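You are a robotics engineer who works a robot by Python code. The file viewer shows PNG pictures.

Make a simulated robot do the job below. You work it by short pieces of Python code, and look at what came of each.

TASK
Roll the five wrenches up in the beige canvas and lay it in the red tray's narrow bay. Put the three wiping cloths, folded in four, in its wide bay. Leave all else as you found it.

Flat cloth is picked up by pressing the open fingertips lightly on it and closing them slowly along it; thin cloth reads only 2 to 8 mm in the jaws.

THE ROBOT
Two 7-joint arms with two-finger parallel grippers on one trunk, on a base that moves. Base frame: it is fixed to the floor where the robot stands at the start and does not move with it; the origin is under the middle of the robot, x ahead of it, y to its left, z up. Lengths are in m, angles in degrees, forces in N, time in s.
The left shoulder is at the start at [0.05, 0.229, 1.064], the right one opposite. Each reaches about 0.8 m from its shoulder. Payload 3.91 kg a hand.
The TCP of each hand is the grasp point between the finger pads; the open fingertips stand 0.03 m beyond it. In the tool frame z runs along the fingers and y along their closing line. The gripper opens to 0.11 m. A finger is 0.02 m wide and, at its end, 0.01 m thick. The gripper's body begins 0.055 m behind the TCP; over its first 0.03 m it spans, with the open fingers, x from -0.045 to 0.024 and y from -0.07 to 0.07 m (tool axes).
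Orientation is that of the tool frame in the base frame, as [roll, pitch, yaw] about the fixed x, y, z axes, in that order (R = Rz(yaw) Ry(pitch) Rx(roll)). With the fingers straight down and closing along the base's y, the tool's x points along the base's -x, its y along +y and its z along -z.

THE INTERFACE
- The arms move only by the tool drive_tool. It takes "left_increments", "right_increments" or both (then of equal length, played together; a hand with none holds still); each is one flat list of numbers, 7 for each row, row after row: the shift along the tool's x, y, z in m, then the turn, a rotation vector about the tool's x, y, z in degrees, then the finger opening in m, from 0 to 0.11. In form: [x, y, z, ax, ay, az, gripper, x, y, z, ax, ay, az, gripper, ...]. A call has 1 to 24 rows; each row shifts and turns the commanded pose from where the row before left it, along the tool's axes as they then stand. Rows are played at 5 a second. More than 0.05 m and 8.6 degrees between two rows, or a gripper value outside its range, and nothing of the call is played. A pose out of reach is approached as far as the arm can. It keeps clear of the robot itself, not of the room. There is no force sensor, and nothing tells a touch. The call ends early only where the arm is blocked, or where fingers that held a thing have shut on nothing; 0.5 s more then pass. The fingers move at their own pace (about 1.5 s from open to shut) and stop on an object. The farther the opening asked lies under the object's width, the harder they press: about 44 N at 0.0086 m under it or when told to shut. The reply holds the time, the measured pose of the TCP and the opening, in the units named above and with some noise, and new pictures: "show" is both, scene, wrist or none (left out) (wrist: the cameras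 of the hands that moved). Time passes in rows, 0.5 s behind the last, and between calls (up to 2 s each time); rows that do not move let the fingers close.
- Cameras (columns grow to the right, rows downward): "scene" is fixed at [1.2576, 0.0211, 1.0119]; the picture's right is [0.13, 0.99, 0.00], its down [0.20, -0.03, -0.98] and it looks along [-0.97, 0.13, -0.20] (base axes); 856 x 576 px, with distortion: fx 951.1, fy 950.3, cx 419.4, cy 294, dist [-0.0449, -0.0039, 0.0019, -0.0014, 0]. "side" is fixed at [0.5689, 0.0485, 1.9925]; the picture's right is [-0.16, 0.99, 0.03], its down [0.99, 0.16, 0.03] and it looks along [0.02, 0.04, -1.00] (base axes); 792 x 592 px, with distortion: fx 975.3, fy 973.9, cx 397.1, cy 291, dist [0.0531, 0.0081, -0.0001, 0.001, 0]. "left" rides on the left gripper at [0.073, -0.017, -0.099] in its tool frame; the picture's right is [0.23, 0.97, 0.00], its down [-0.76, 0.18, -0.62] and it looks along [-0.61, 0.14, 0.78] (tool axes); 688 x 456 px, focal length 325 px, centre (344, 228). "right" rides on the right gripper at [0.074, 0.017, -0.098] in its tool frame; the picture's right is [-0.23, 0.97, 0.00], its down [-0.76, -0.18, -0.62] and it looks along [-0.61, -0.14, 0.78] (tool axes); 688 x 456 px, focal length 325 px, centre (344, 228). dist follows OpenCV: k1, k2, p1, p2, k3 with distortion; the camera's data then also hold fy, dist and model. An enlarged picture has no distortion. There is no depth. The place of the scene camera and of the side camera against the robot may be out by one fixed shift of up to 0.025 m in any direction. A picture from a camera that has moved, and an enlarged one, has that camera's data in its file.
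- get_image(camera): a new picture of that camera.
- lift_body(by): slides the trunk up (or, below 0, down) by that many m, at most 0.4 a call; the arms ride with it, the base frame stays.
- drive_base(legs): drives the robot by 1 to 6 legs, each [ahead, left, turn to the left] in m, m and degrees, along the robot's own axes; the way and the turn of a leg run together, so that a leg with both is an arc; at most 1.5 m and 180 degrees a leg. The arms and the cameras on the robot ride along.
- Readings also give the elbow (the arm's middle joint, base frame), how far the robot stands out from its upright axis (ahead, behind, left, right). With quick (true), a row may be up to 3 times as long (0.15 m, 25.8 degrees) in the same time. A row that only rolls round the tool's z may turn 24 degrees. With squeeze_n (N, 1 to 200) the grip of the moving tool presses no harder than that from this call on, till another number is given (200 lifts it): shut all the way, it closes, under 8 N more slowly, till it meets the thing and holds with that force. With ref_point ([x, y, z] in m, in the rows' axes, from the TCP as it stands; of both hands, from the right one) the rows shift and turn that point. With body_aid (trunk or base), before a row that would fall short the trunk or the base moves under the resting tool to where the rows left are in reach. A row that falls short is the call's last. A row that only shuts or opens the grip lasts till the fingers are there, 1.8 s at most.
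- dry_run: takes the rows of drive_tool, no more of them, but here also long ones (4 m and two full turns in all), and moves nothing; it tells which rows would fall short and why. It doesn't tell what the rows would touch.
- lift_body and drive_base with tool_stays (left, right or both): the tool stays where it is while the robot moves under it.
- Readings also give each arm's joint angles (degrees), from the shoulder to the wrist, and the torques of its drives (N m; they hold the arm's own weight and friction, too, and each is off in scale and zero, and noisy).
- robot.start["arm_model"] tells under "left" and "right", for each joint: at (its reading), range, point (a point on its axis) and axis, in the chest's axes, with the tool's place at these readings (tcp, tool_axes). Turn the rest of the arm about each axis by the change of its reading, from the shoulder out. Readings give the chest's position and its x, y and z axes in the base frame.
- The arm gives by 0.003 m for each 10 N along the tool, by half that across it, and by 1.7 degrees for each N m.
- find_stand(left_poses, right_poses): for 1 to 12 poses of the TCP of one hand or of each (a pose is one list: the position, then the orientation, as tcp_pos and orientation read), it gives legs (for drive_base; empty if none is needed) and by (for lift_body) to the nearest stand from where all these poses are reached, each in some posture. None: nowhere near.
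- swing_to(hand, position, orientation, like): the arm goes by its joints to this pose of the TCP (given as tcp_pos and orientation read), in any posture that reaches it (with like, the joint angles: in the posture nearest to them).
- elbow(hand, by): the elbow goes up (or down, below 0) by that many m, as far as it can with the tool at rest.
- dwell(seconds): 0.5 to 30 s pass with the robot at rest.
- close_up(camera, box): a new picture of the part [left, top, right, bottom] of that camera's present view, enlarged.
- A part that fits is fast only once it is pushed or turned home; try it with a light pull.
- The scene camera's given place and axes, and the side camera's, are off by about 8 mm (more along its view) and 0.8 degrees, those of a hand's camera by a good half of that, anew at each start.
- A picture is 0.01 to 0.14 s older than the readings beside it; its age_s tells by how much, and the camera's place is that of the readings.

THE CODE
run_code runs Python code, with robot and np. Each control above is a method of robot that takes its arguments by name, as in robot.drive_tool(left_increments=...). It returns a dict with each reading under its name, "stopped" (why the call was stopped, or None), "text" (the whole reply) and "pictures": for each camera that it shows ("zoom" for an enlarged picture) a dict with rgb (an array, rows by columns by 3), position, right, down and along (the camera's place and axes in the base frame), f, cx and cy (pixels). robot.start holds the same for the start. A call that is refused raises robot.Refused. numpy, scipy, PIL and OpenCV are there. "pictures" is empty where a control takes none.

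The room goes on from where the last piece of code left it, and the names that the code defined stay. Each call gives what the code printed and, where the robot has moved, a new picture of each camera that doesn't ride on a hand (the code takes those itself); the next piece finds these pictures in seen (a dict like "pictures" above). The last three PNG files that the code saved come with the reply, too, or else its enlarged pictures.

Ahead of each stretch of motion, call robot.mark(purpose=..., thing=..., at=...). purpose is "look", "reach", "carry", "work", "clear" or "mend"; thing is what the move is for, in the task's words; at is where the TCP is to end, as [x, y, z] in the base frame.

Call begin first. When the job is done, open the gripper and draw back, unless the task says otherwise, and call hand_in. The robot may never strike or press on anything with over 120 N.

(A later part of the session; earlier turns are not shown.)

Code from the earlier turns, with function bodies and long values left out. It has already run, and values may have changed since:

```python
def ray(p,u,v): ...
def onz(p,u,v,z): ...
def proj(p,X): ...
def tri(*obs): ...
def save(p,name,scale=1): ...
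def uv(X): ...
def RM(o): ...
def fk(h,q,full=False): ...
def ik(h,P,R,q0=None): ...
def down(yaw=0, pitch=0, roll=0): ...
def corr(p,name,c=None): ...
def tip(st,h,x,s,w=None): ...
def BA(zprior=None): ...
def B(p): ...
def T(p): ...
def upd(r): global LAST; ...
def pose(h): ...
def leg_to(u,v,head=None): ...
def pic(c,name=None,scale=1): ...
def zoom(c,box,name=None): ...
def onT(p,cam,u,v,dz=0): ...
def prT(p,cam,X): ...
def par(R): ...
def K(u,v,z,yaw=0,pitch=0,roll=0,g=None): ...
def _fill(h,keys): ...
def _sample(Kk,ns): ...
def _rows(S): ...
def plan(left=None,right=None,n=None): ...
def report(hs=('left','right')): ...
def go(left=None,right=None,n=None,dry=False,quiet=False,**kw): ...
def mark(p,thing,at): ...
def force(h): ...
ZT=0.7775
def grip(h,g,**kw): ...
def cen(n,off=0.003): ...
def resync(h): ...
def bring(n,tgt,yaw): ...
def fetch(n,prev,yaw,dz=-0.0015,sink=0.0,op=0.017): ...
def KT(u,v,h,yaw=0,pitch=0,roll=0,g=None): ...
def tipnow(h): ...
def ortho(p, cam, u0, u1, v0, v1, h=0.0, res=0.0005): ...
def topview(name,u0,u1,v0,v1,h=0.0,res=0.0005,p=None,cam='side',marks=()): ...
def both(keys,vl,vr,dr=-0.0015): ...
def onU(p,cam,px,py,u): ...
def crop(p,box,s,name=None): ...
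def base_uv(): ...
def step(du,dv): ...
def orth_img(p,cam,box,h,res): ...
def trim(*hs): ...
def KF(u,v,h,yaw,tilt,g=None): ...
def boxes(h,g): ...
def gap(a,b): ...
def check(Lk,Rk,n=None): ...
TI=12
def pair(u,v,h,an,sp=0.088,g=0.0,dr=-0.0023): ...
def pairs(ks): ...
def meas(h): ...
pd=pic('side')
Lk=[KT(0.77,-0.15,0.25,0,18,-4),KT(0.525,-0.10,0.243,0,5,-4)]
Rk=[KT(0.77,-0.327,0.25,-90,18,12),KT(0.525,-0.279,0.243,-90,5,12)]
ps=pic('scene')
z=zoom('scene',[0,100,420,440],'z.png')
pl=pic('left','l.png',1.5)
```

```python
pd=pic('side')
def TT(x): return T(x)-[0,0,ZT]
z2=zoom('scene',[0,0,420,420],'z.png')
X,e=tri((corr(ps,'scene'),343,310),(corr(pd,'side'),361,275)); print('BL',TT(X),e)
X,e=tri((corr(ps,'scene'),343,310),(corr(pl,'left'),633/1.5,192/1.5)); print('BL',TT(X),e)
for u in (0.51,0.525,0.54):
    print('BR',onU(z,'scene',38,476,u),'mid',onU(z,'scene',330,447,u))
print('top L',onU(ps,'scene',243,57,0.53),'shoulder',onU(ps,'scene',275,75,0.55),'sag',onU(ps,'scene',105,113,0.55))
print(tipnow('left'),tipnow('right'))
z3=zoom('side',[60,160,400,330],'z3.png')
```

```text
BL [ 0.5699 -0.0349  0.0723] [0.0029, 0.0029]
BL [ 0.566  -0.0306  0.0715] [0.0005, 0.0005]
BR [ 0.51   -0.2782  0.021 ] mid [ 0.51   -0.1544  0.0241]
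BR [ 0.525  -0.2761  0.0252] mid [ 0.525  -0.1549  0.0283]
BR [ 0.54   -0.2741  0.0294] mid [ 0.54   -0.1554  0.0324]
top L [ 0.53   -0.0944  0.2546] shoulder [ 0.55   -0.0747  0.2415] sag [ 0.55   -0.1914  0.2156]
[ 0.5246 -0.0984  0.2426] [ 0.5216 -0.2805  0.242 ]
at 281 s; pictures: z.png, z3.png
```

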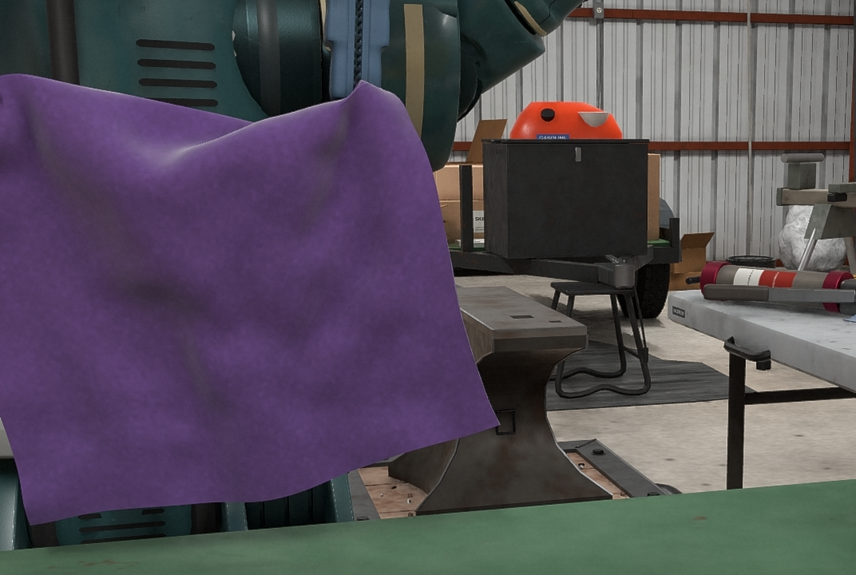

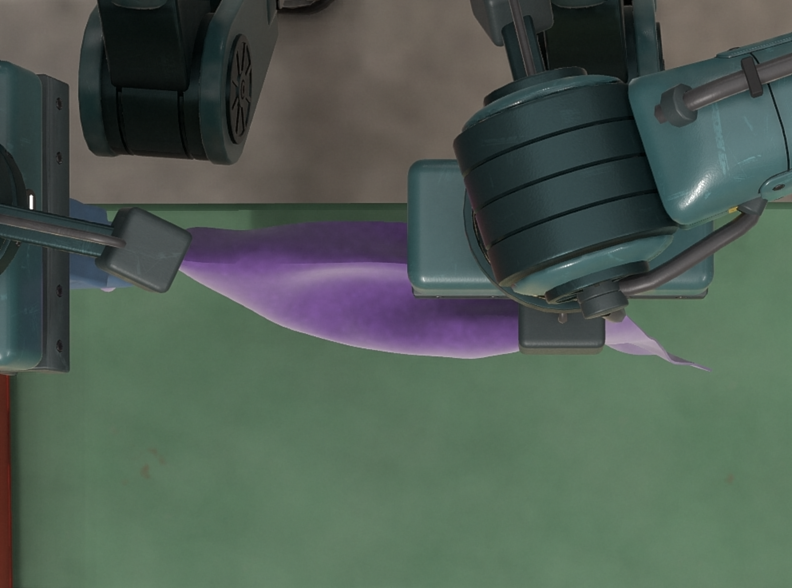

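```python
Lk=[KT(0.522,-0.099,0.212,0,-4,-4),KT(0.582,-0.099,0.181,0,-8,-4),KT(0.657,-0.099,0.122,0,-10,-4),KT(0.732,-0.099,0.064,0,-10,-4)]
Rk=[KT(0.53,-0.279,0.243,-90,3,12),KT(0.588,-0.279,0.212,-90,0,12),KT(0.661,-0.279,0.152,-90,0,12),KT(0.735,-0.279,0.089,-90,0,12)]
check(Lk,Rk,[4,4,4,5])
mark('work','purple wiping cloth',Lk[-1])
go(Lk,Rk,n=[4,4,4,5])
p=topview('t.png',0.47,0.85,-0.40,0.05,0.002,0.0005)
z=zoom('scene',[0,200,480,576],'z.png')
pl=pic('left','l.png',1.5)
```

```text
hand gap mm [42, 42, 44, 47, 51, 53, 53, 52, 51, 51, 51, 50, 50, 50, 49, 48, 48, 48]
[4, 4, 4, 5] every row is in reach
rows [4, 4, 4, 5] t 284.6 wall 20.0 chest z 1.0645
  left: meas [ 0.7377 -0.0968  0.8735] [-0.6 -9.6 -4.1] 0.0024 | err mm [0.5 0.1 0. ] deg [-0.6  0.4 -0.1] q [ 107   26 -119   76  120  -78   40]
  right: meas [ 0.7327 -0.2855  0.8966] [-89.6   0.2  11.9] 0.0024 | err mm [-2.3 -0.3 -1.7] deg [ 0.4  0.2 -0.1] q [ 111   17 -118   81  -59   63  -37]
at 285 s; pictures: scene, side, t.png, z.png, l.png
```

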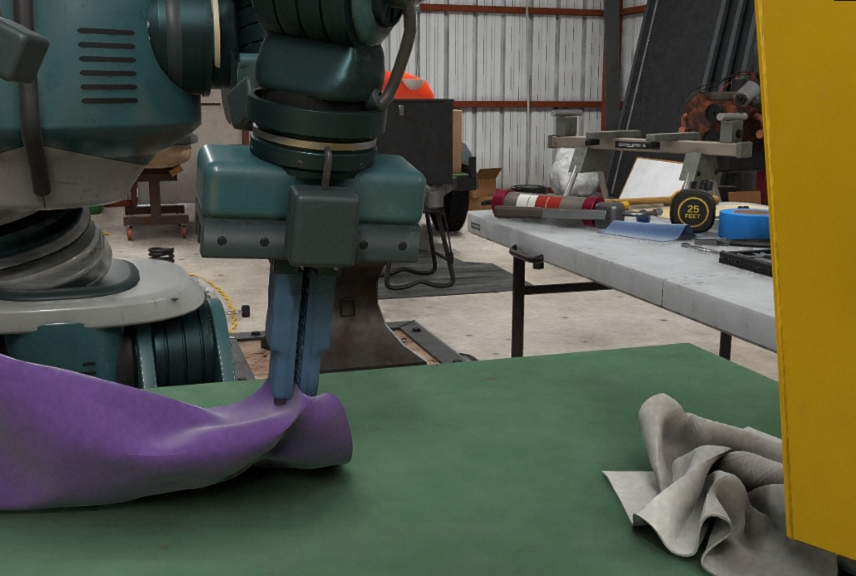

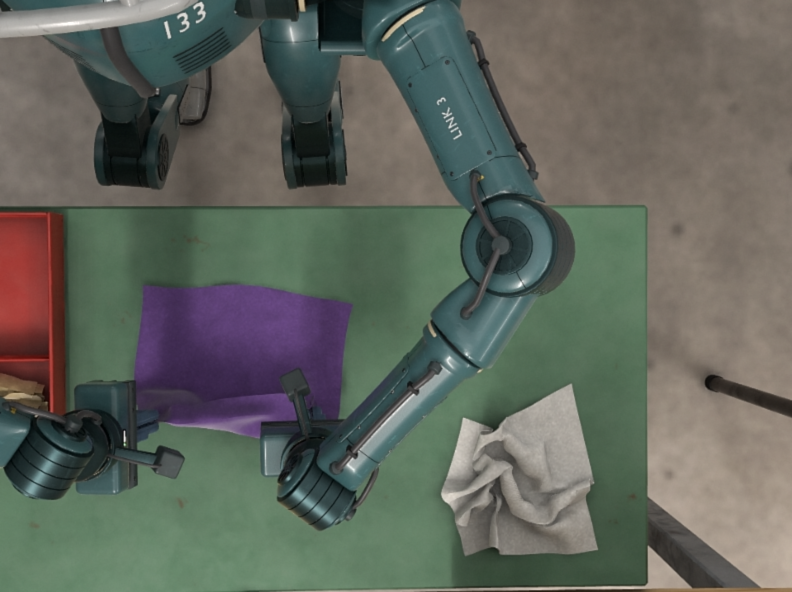

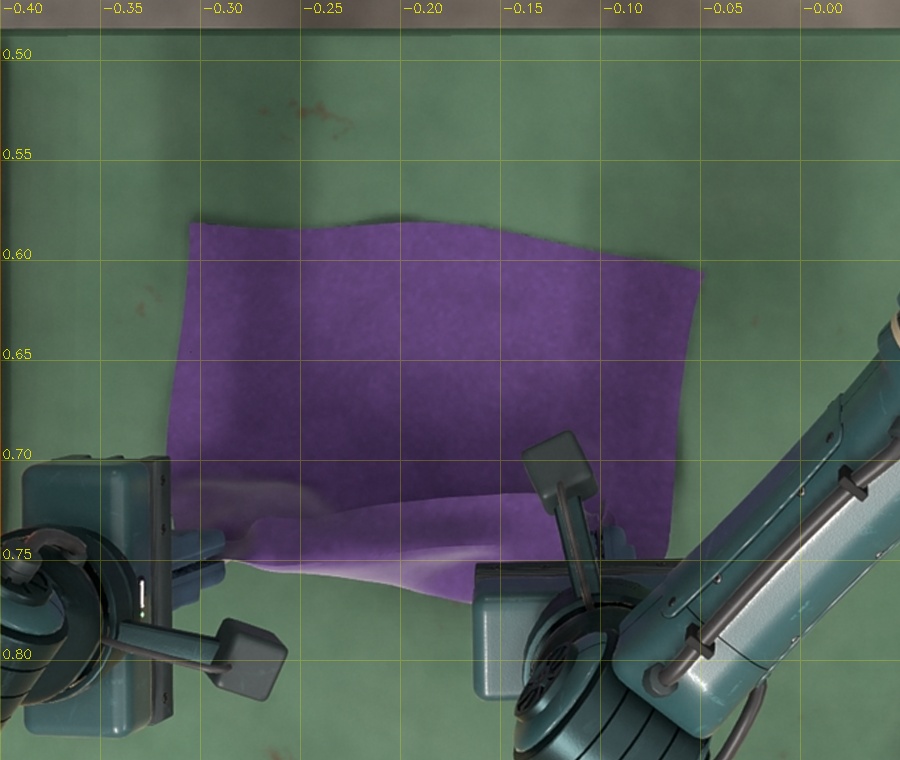

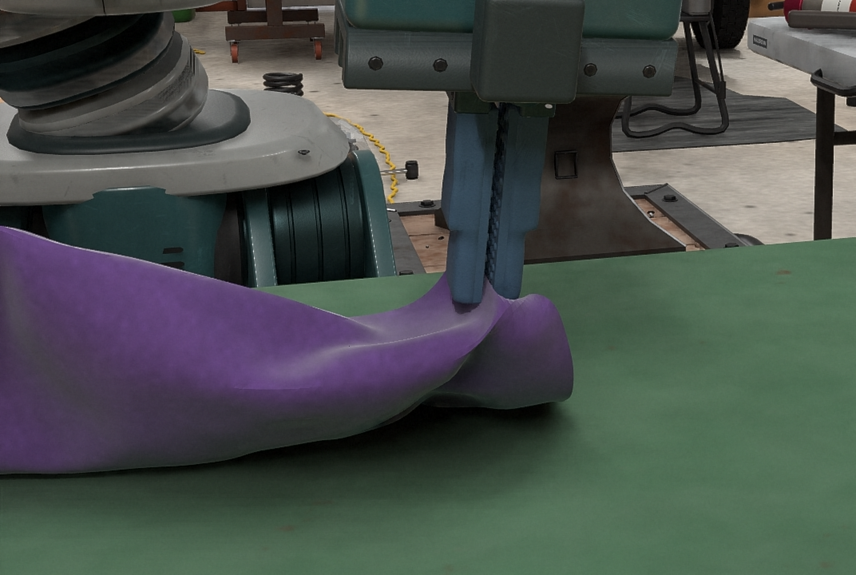

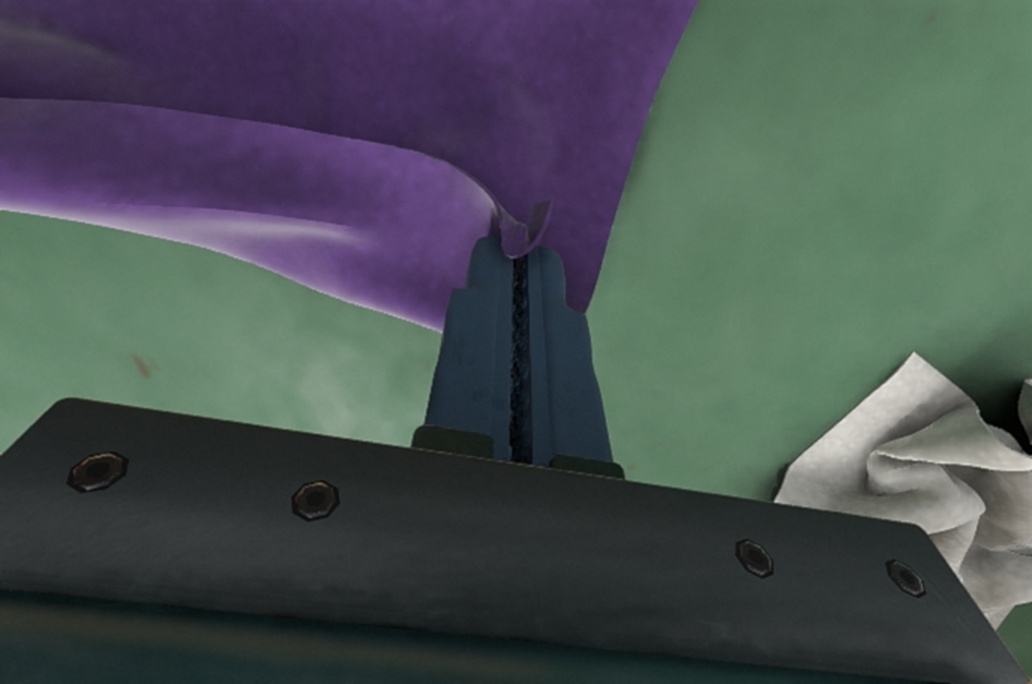

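```python
BR=np.array([0.581,-0.305]); BL=np.array([0.604,-0.048])
t_=(BL-BR)/np.linalg.norm(BL-BR); m_=np.array([t_[1],-t_[0]]); an=np.degrees(np.arctan2(m_[1],m_[0])); print(an)
tR=BR+0.037*m_+0.026*t_; tL=BL+0.022*m_-0.049*t_
print(tR,tL,np.linalg.norm(tR-tL))
Lk=[KT(*(tL+0.058*m_),0.048,an/2,-8,-3),KT(*(tL+0.018*m_),0.028,an,-6,-2),KT(*tL,0.007,an,0,0)]
Rk=[KT(*(tR+0.058*m_),0.056,-90+an/2,-12,10),KT(*(tR+0.018*m_),0.028,-90+an,-18,8),KT(*tR,0.006,-90+an,-6,5)]
check(Lk,Rk,[4,3,4])
mark('work','purple wiping cloth',Lk[-1])
go(Lk,Rk,n=[4,3,4])
p=topview('t.png',0.50,0.80,-0.38,0.03,0.004,0.0004)
pl=pic('left','l.png',1.5);pr=pic('right','r.png',1.5)
```

```text
-5.114013831395143
[ 0.6202 -0.2824] [ 0.6215 -0.0988] 0.18364076466440662
hand gap mm [48, 46, 44, 41, 39, 36, 35, 35, 31, 26, 22, 20]
[4, 3, 4] every row is in reach
rows [4, 3, 4] t 287.2 wall 13.8 chest z 1.0645
  left: meas [ 0.6225 -0.0979  0.8164] [-5.3 -0.  -0.1] 0.0024 | err mm [ 0.9  0.9 -0.6] deg [-0.2 -0.  -0.1] q [ 110   36 -126  114   97  -62   65]
  right: meas [ 0.6212 -0.2862  0.8148] [-94.5  -6.1   5. ] 0.0024 | err mm [-2.1 -1.1 -0.9] deg [ 0.6 -0.1  0. ] q [ 111   14 -127  101  -64   53  -16]
at 287 s; pictures: scene, side, t.png, l.png, r.png
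```

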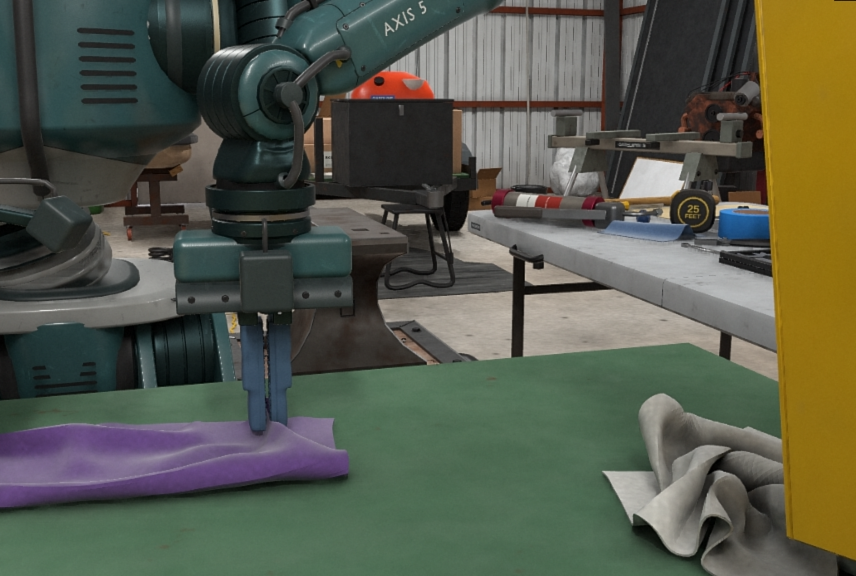

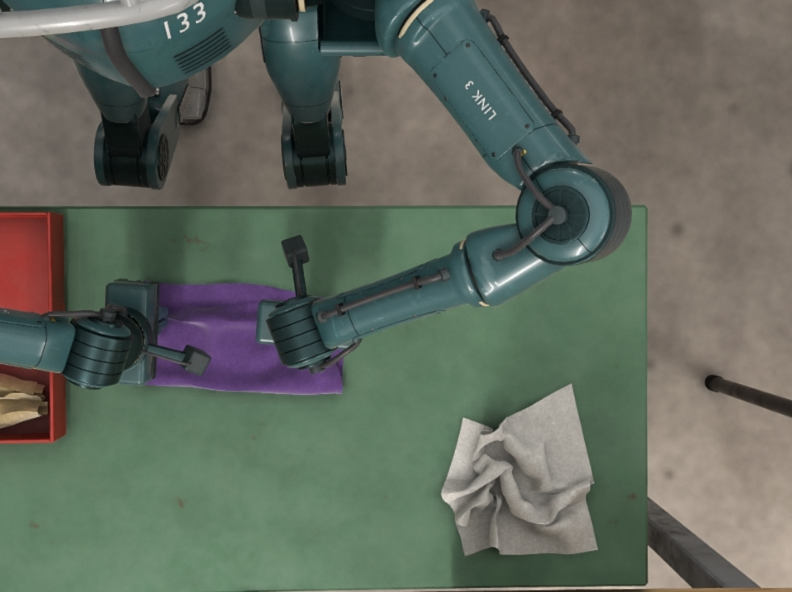

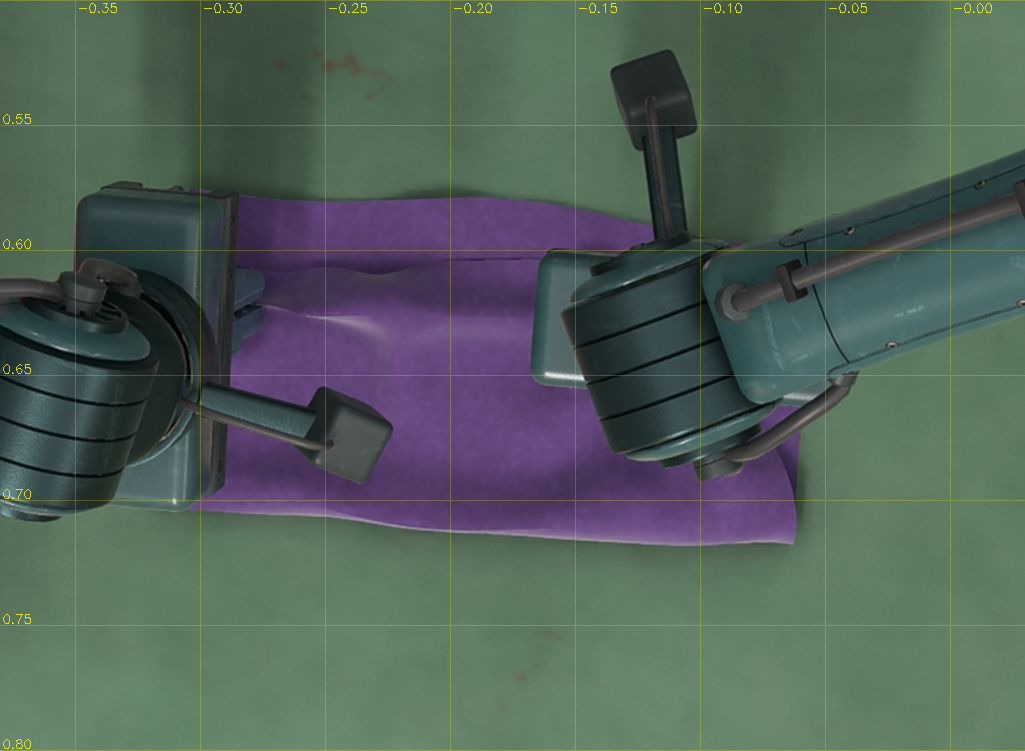

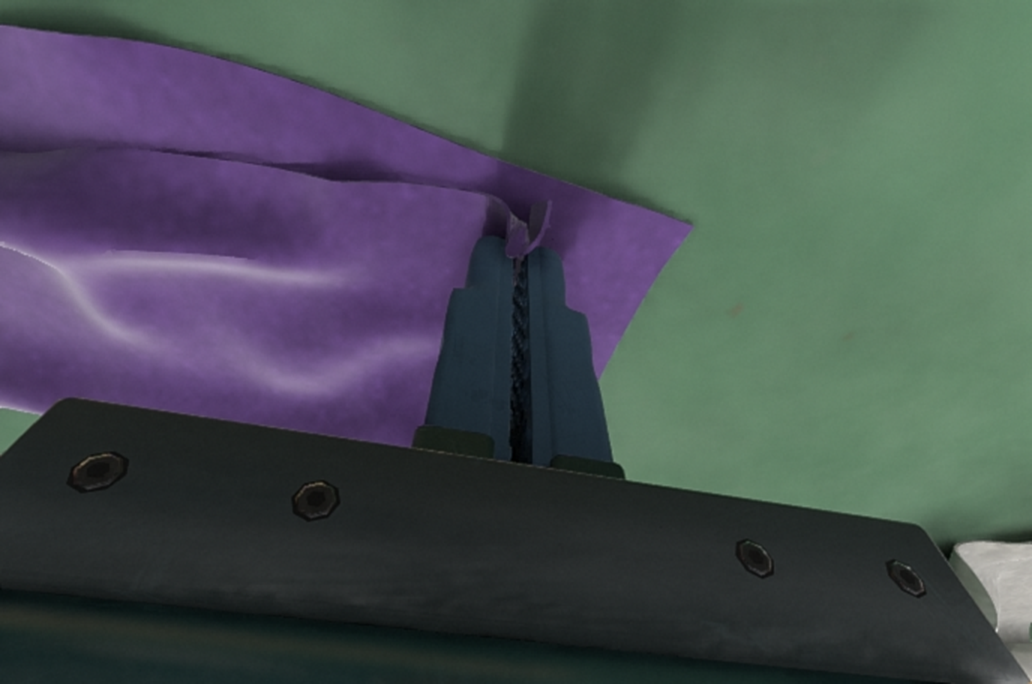

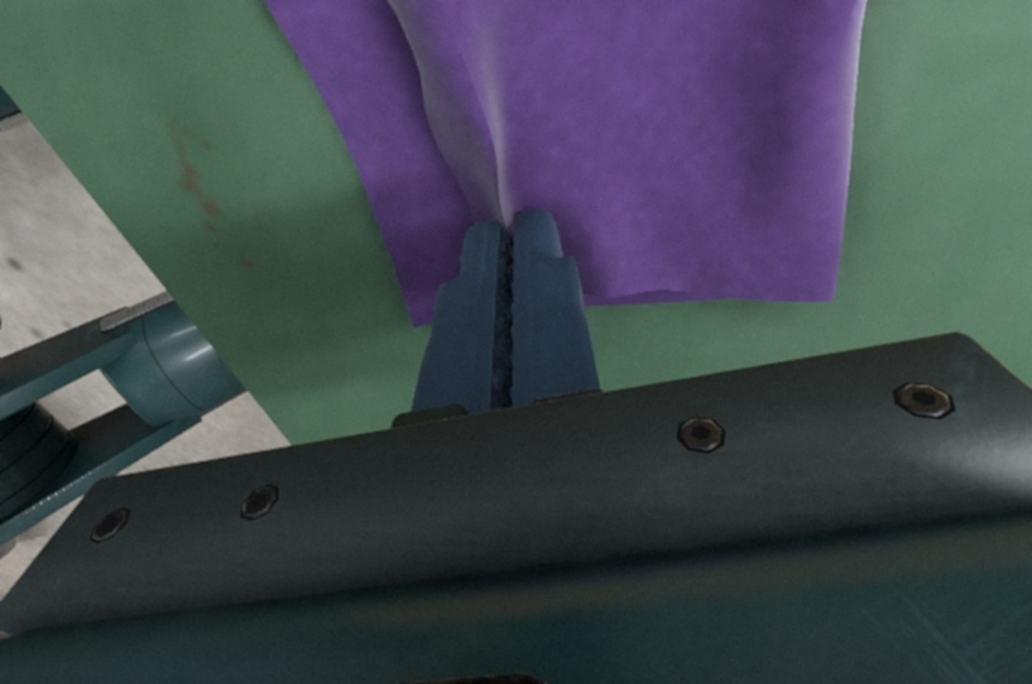

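```python
def H(p,c,x,y,h,s=1.5): return np.round(onT(p,c,x/s,y/s,h),4)
print('BL',H(pl,'left',693,227,0.001),'edge',H(pl,'left',520,168,0.001),H(pl,'left',250,65,0.001))
print('top edge',H(pl,'left',480,192,0.006),H(pl,'left',330,180,0.004),H(pl,'left',130,150,0.004),'corner',H(pl,'left',548,200,0.003))
print('BR',H(pr,'right',415,326,0.001),'fold R',H(pr,'right',833,300,0.004),'top edge',H(pr,'right',465,205,0.003),H(pr,'right',420,80,0.003))
print(tipnow('left'),tipnow('right'))
```

```text
BL [ 0.6048 -0.0474  0.7785] edge [ 0.595  -0.0999  0.7785] [ 0.5798 -0.1672  0.7785]
top edge [ 0.6011 -0.1098  0.7835] [ 0.6043 -0.1499  0.7815] [ 0.6035 -0.2003  0.7815] corner [ 0.6019 -0.091   0.7805]
BR [ 0.5725 -0.306   0.7785] fold R [ 0.704  -0.3255  0.7815] top edge [ 0.6072 -0.269   0.7805] [ 0.6082 -0.2354  0.7805]
[ 0.6225 -0.0979  0.0064] [ 0.618  -0.2835  0.0051]
at 287 s; pictures: none, as the robot has not moved
```

```python
aL=tL-0.006*m_; aR=tR-0.004*m_
Lk=[KT(*aL,0.0016,an,0,0,0.0),KT(*(aL+0.019*t_),0.0014,an,0,0,0.04),KT(*(aL+0.021*t_),0.02,an,0,0,0.04),KT(0.66,-0.03,0.10,-50,0,0,0.04)]
Rk=[KT(*aR,0.0,-90+an,-2,3,0.0),KT(*(aR-0.019*m_),-0.0002,-90+an,0,2,0.04),KT(*(aR-0.021*m_),0.02,-90+an,0,2,0.04),KT(0.56,-0.30,0.10,-50,4,0,0.04)]
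check(Lk,Rk,[2,6,2,6])
mark('clear','purple wiping cloth',Lk[-1])
go(Lk,Rk,n=[2,6,2,6])
p=topview('t.png',0.50,0.80,-0.38,0.03,0.004,0.0004)
pl=pic('left','l.png',1.5);pr=pic('right','r.png',1.5)
```

```text
hand gap mm [20, 17, 15, 17, 20, 23, 27, 30, 33, 34, 35, 38, 45, 61, 84, 110, 133, 148]
[2, 6, 2, 7] every row is in reach
rows [2, 6, 2, 7] t 291.1 wall 11.9 chest z 1.0647
  left: meas [ 0.6607 -0.0293  0.9096] [-50.2  -0.   -0.3] 0.0399 | err mm [ 0.7  0.7 -0.4] deg [-0.2 -0.  -0.3] q [ 117   48 -118  107  105  -78    3]
  right: meas [ 0.556  -0.3019  0.9086] [-49.4   4.    0.1] 0.0403 | err mm [-1.9 -1.9 -1.3] deg [ 0.6 -0.   0.1] q [ 127   19 -119  122  -70   61  -41]
at 291 s; pictures: scene, side, t.png, l.png, r.png
```

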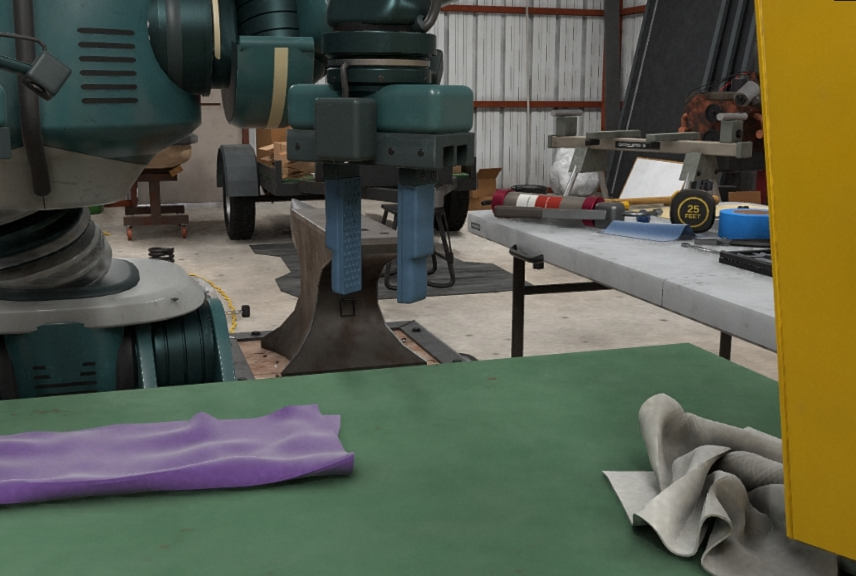

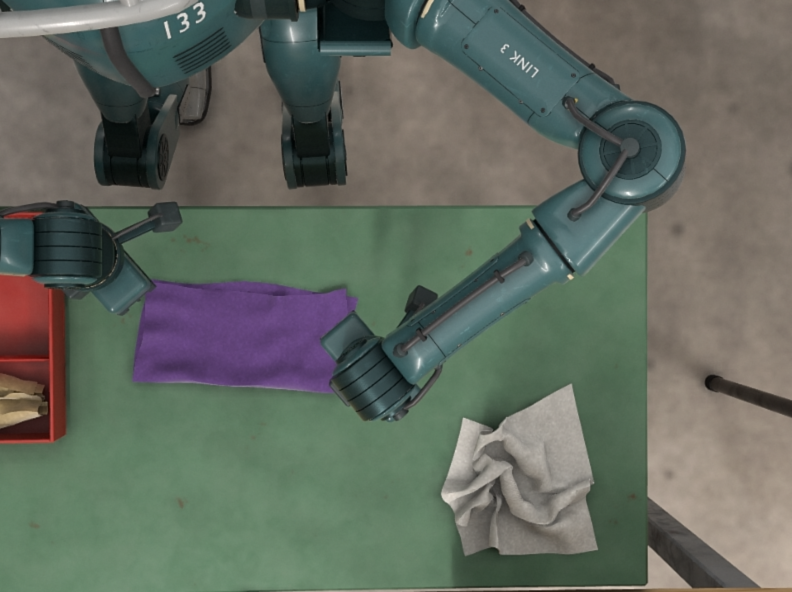

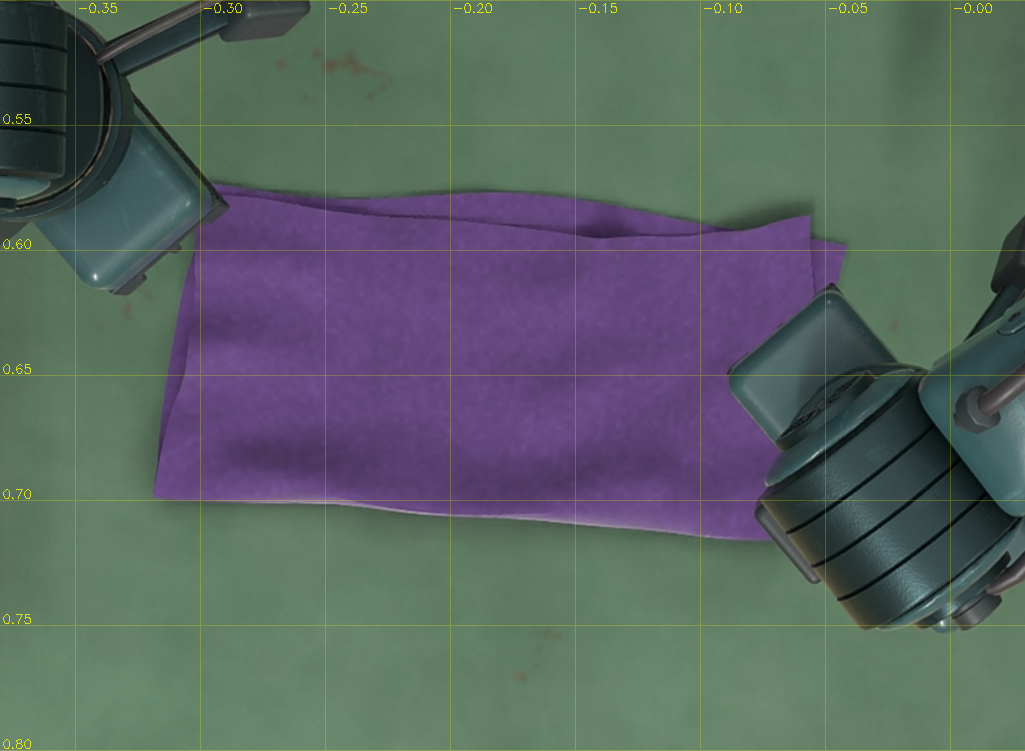

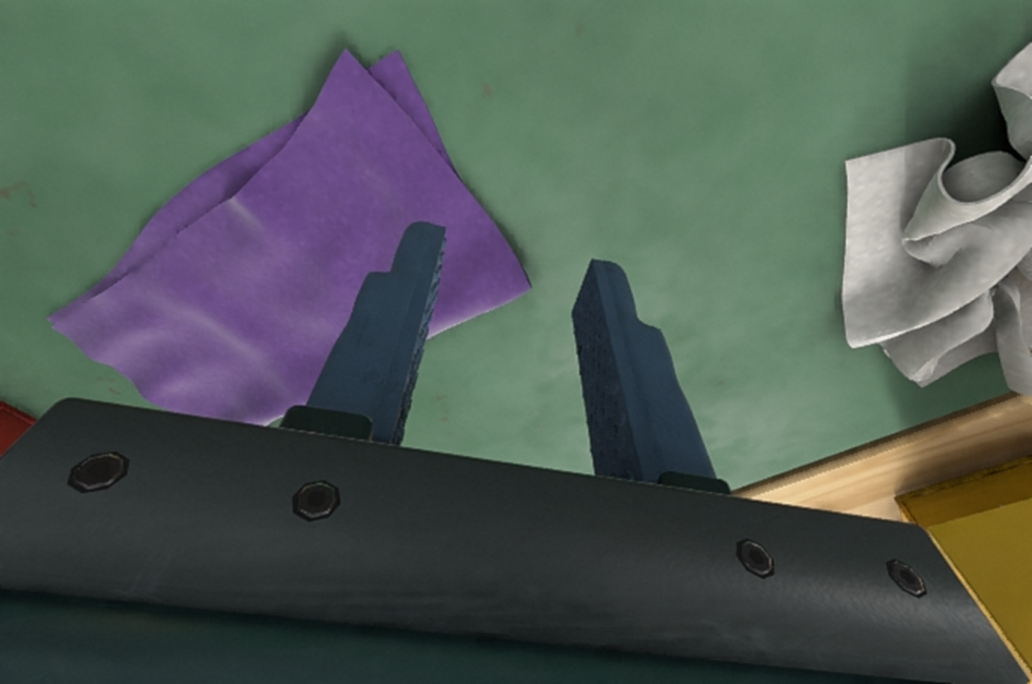

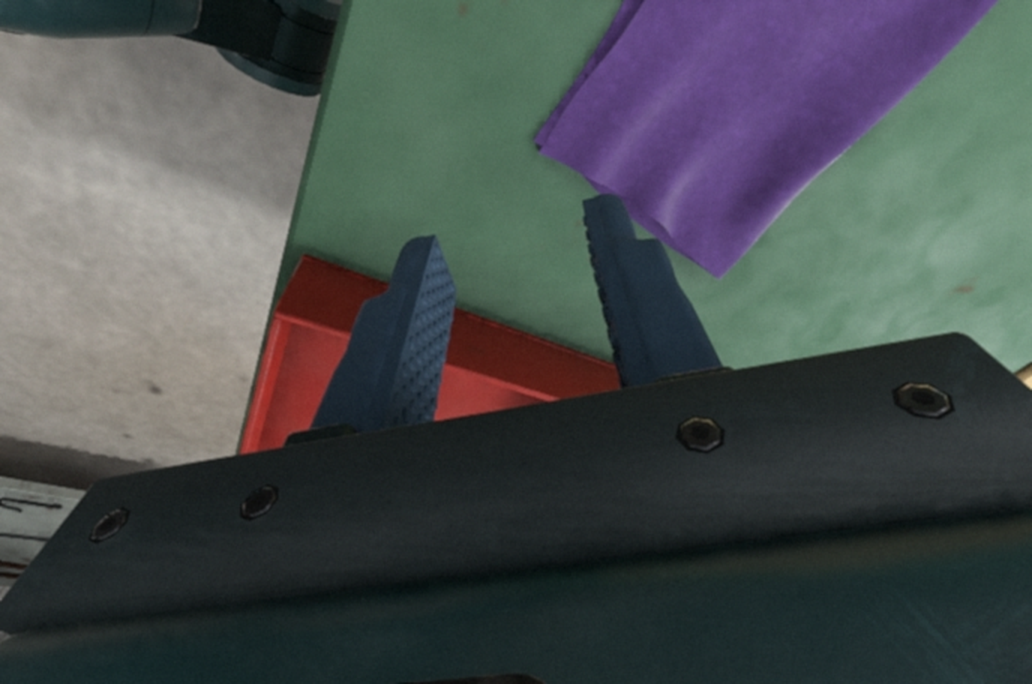

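```python
an2=-6.0; c2=np.array([0.642,-0.1745]); SP=0.092; print(TI)
a,b=pair(*c2,0.022,an2,SP,0.04)
Lk=[KF(0.735,-0.105,0.085,-128,6,0.04),KF(0.715,-0.172,0.05,-178,11,0.04),a]
Rk=[KF(0.565,-0.235,0.085,-26,8,0.04),KF(0.583,-0.178,0.05,-9,11,0.04),b]
check(Lk,Rk,[9,6,3])
```

```text
12
hand gap mm [148, 145, 141, 137, 132, 129, 127, 126, 126, 122, 117, 112, 108, 100, 93, 89, 87, 84, 78, 74, 62, 49, 40]
[12, 7, 3] every row is in reach
at 291 s; pictures: scene, side
```

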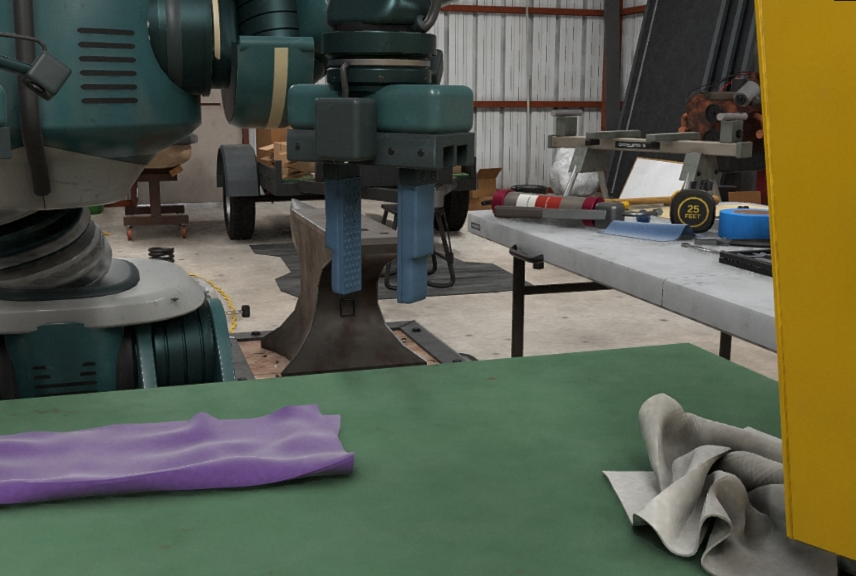

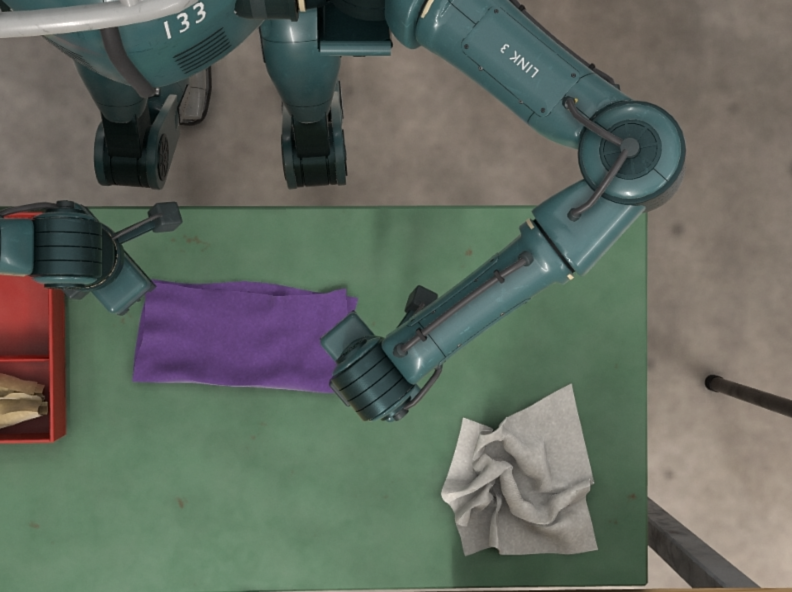

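```python
mark('reach','purple wiping cloth',a)
go(Lk,Rk,n=[12,7,3])
pl=pic('left','l.png',1.5);pr=pic('right','r.png',1.5)
print(tipnow('left'),tipnow('right'))
```

```text
rows [12, 7, 3] t 296.0 wall 4.2 chest z 1.0646
  left: meas [ 0.6945 -0.1792  0.8305] [-186.1  -11.6    1.4] 0.0399 | err mm [ 0.5  0.8 -0.8] deg [-0.3  0.3  0.1] q [  94   19 -105   79  106  -84 -128]
  right: meas [ 0.5866 -0.1696  0.8276] [-5.6 11.8 -1.3] 0.0403 | err mm [-3.4 -0.5 -1.4] deg [ 0.2 -0.1 -0. ] q [ 113   -8 -120  100  -82   59  -72]
[ 0.6885 -0.1784  0.0211] [ 0.5928 -0.1702  0.0182]
at 296 s; pictures: scene, side, l.png, r.png
```

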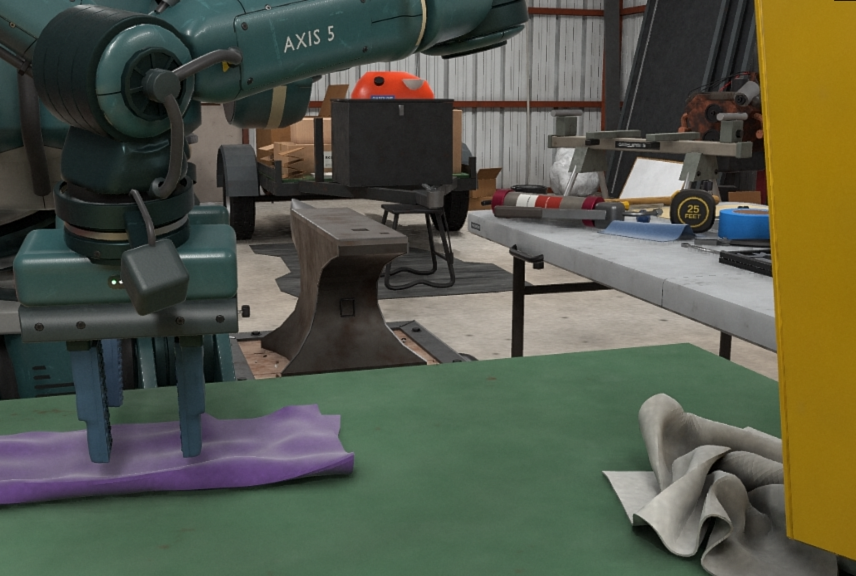

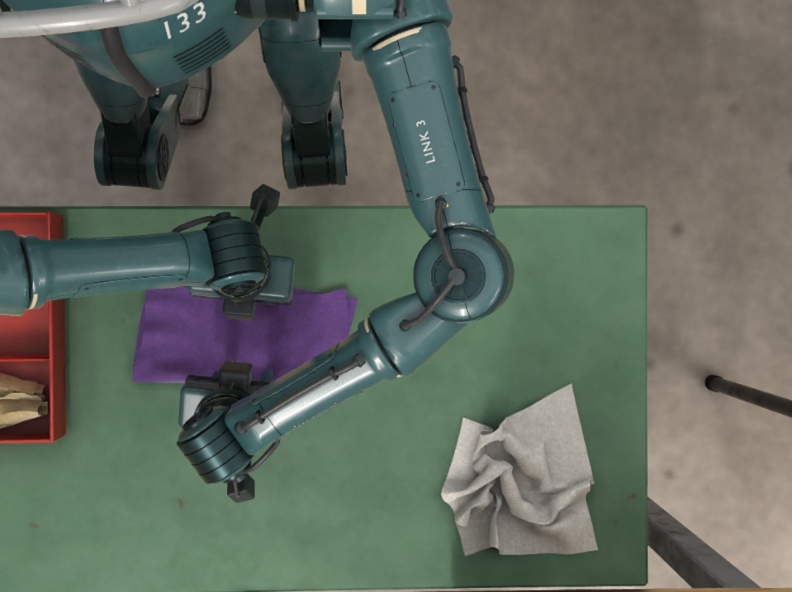

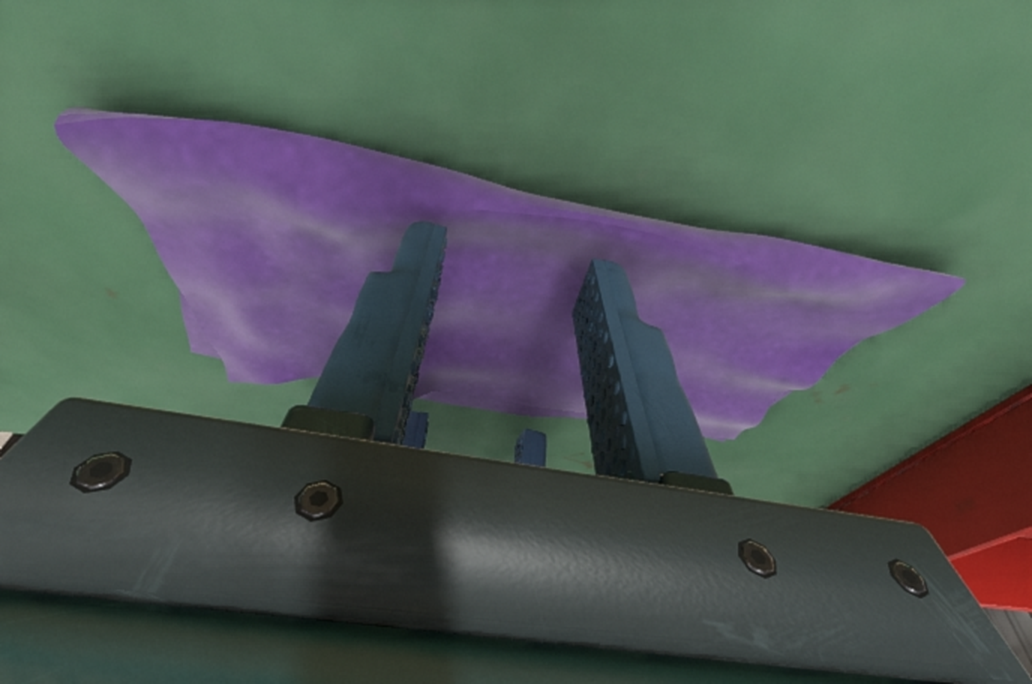

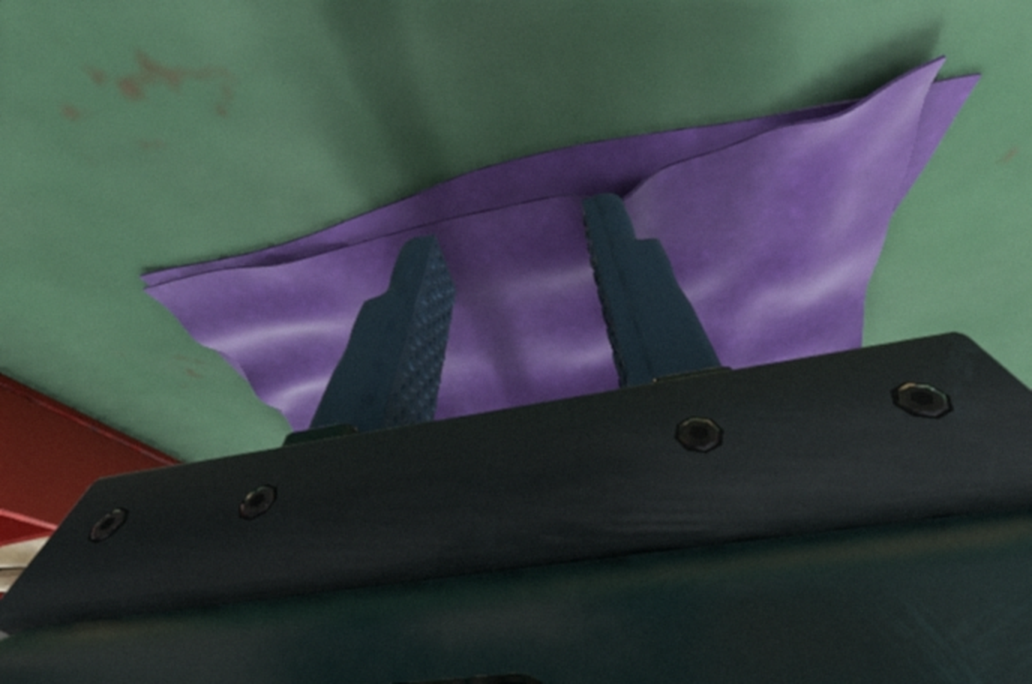

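```python
print('top',H(pr,'right',430,228,0.003),H(pr,'right',580,197,0.003),'bot',H(pr,'right',430,187,0.001),H(pr,'right',580,145,0.001))
print('ends',H(pr,'right',143,273,0.001),H(pr,'right',981,74,0.001),H(pl,'left',965,282,0.004),H(pl,'left',56,122,0.008))
print('far',H(pl,'left',520,192,0.006))
trim()
hp=0.01*np.sin(np.radians(12))
a,b=pair(0.6425,-0.1745,hp-0.0006,an2,SP,0.04)
print(a,b)
go([a],[b],n=[3])
```

```text
top [ 0.5898 -0.1978  0.7805] [ 0.596  -0.1493  0.7805] bot [ 0.5774 -0.1916  0.7785] [ 0.5803 -0.1453  0.7785]
ends [ 0.5727 -0.2992  0.7785] [ 0.5986 -0.0395  0.7785] [ 0.6916 -0.3265  0.7815] [ 0.7081 -0.05    0.7855]
far [ 0.7044 -0.1755  0.7835]
[np.float64(0.6944511890515795), np.float64(-0.17996028999640884), np.float64(0.8108235449301918), np.float64(-185.86981119739198), np.float64(-11.936153229510989), np.float64(1.2452894280999343), 0.04] [np.float64(0.5905488109484204), np.float64(-0.16903971000359114), np.float64(0.8085235449301919), np.float64(-5.869811197391974), np.float64(11.936153229510994), np.float64(-1.2452894280999214), 0.04]
rows [3] t 297.0 wall 3.3 chest z 1.0655
  left: meas [ 0.6946 -0.18    0.8132] [-185.9  -12.1    1.3] 0.0399 | err mm [ 0.1 -0.   2.4] deg [-0.1 -0.2  0. ] q [  93   18 -107   78  106  -83 -129]
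  right: meas [ 0.5906 -0.1694  0.811 ] [-5.6 11.9 -1.3] 0.0403 | err mm [ 0.  -0.4  2.5] deg [ 0.2 -0.  -0.1] q [ 111   -9 -121   98  -84   58  -71]
at 297 s; pictures: scene, side
```

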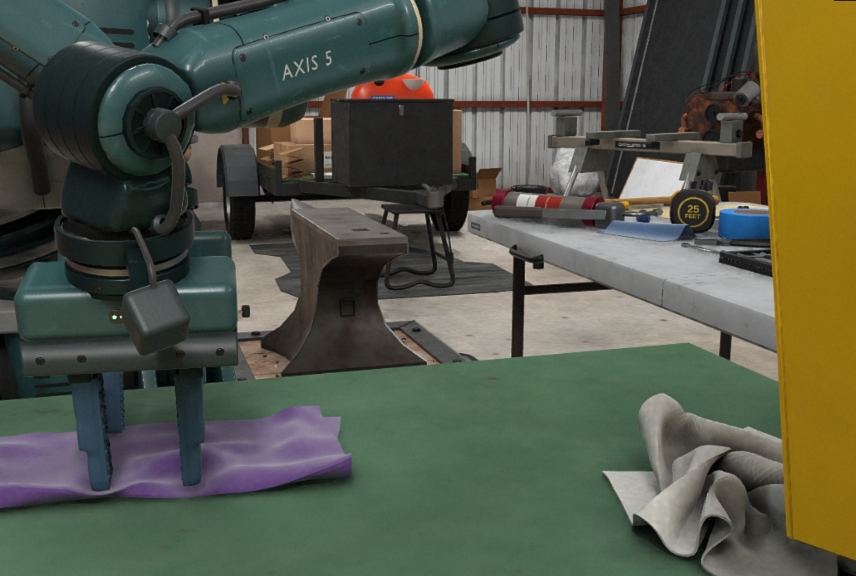

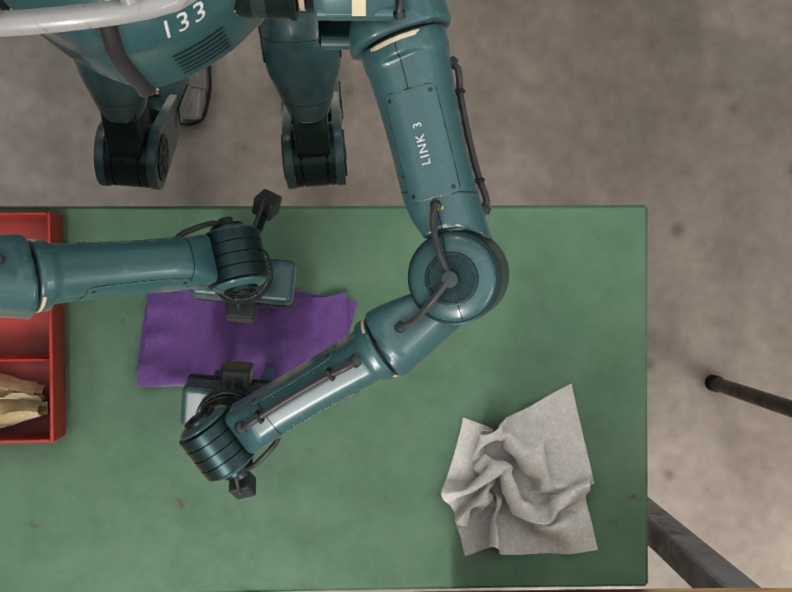

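```python
pl=pic('left','l.png',1.5);pr=pic('right','r.png',1.5)
z=zoom('right',[230,90,460,240],'z.png')
```

```text
at 297 s; pictures: l.png, r.png, z.png
```

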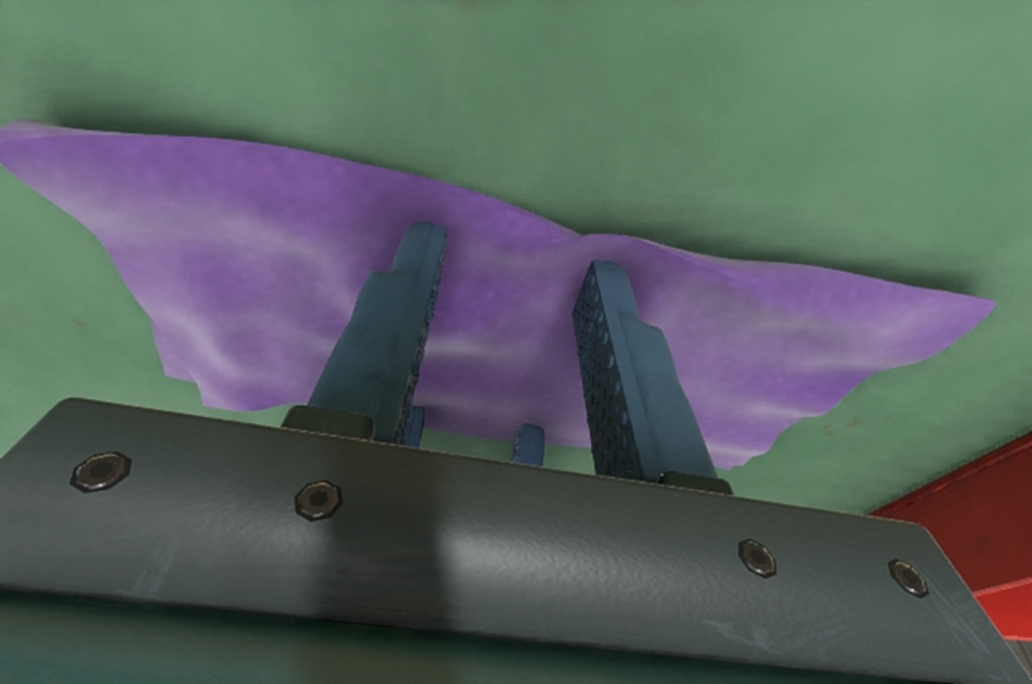

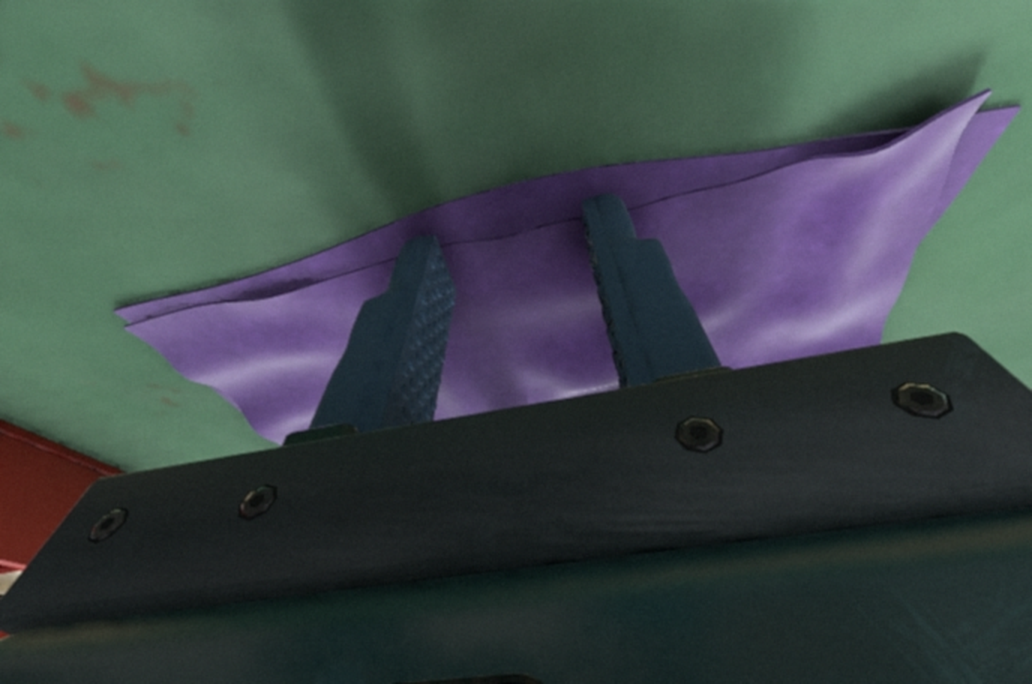

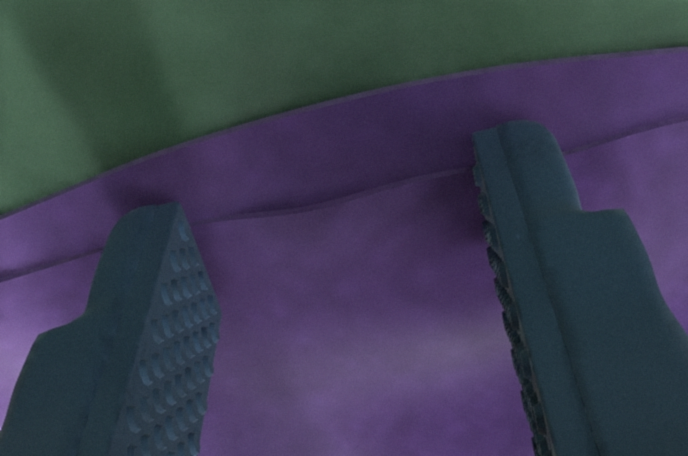

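```python
a,b=pair(0.6425,-0.1745,hp-0.0004,an2,SP,0.0)
go([a],[b],n=[8])
pl=pic('left','l.png',1.5);pr=pic('right','r.png',1.5)
z=zoom('right',[230,90,460,240],'z.png')
```

```text
rows [8] t 306.6 wall 47.1 chest z 1.0653
  left: meas [ 0.694  -0.1801  0.8129] [-186.   -12.3    1.2] 0.0021 | err mm [-0.4 -0.1  1.9] deg [-0.2 -0.4 -0. ] q [  92   18 -106   78  106  -83 -129]
  right: meas [ 0.591  -0.1697  0.8111] [-5.7 12.6 -1. ] 0.0038 | err mm [ 0.4 -0.6  2.4] deg [0.1 0.6 0.3] q [ 111   -9 -122   98  -85   57  -70]
at 307 s; pictures: scene, side, l.png, r.png, z.png
```

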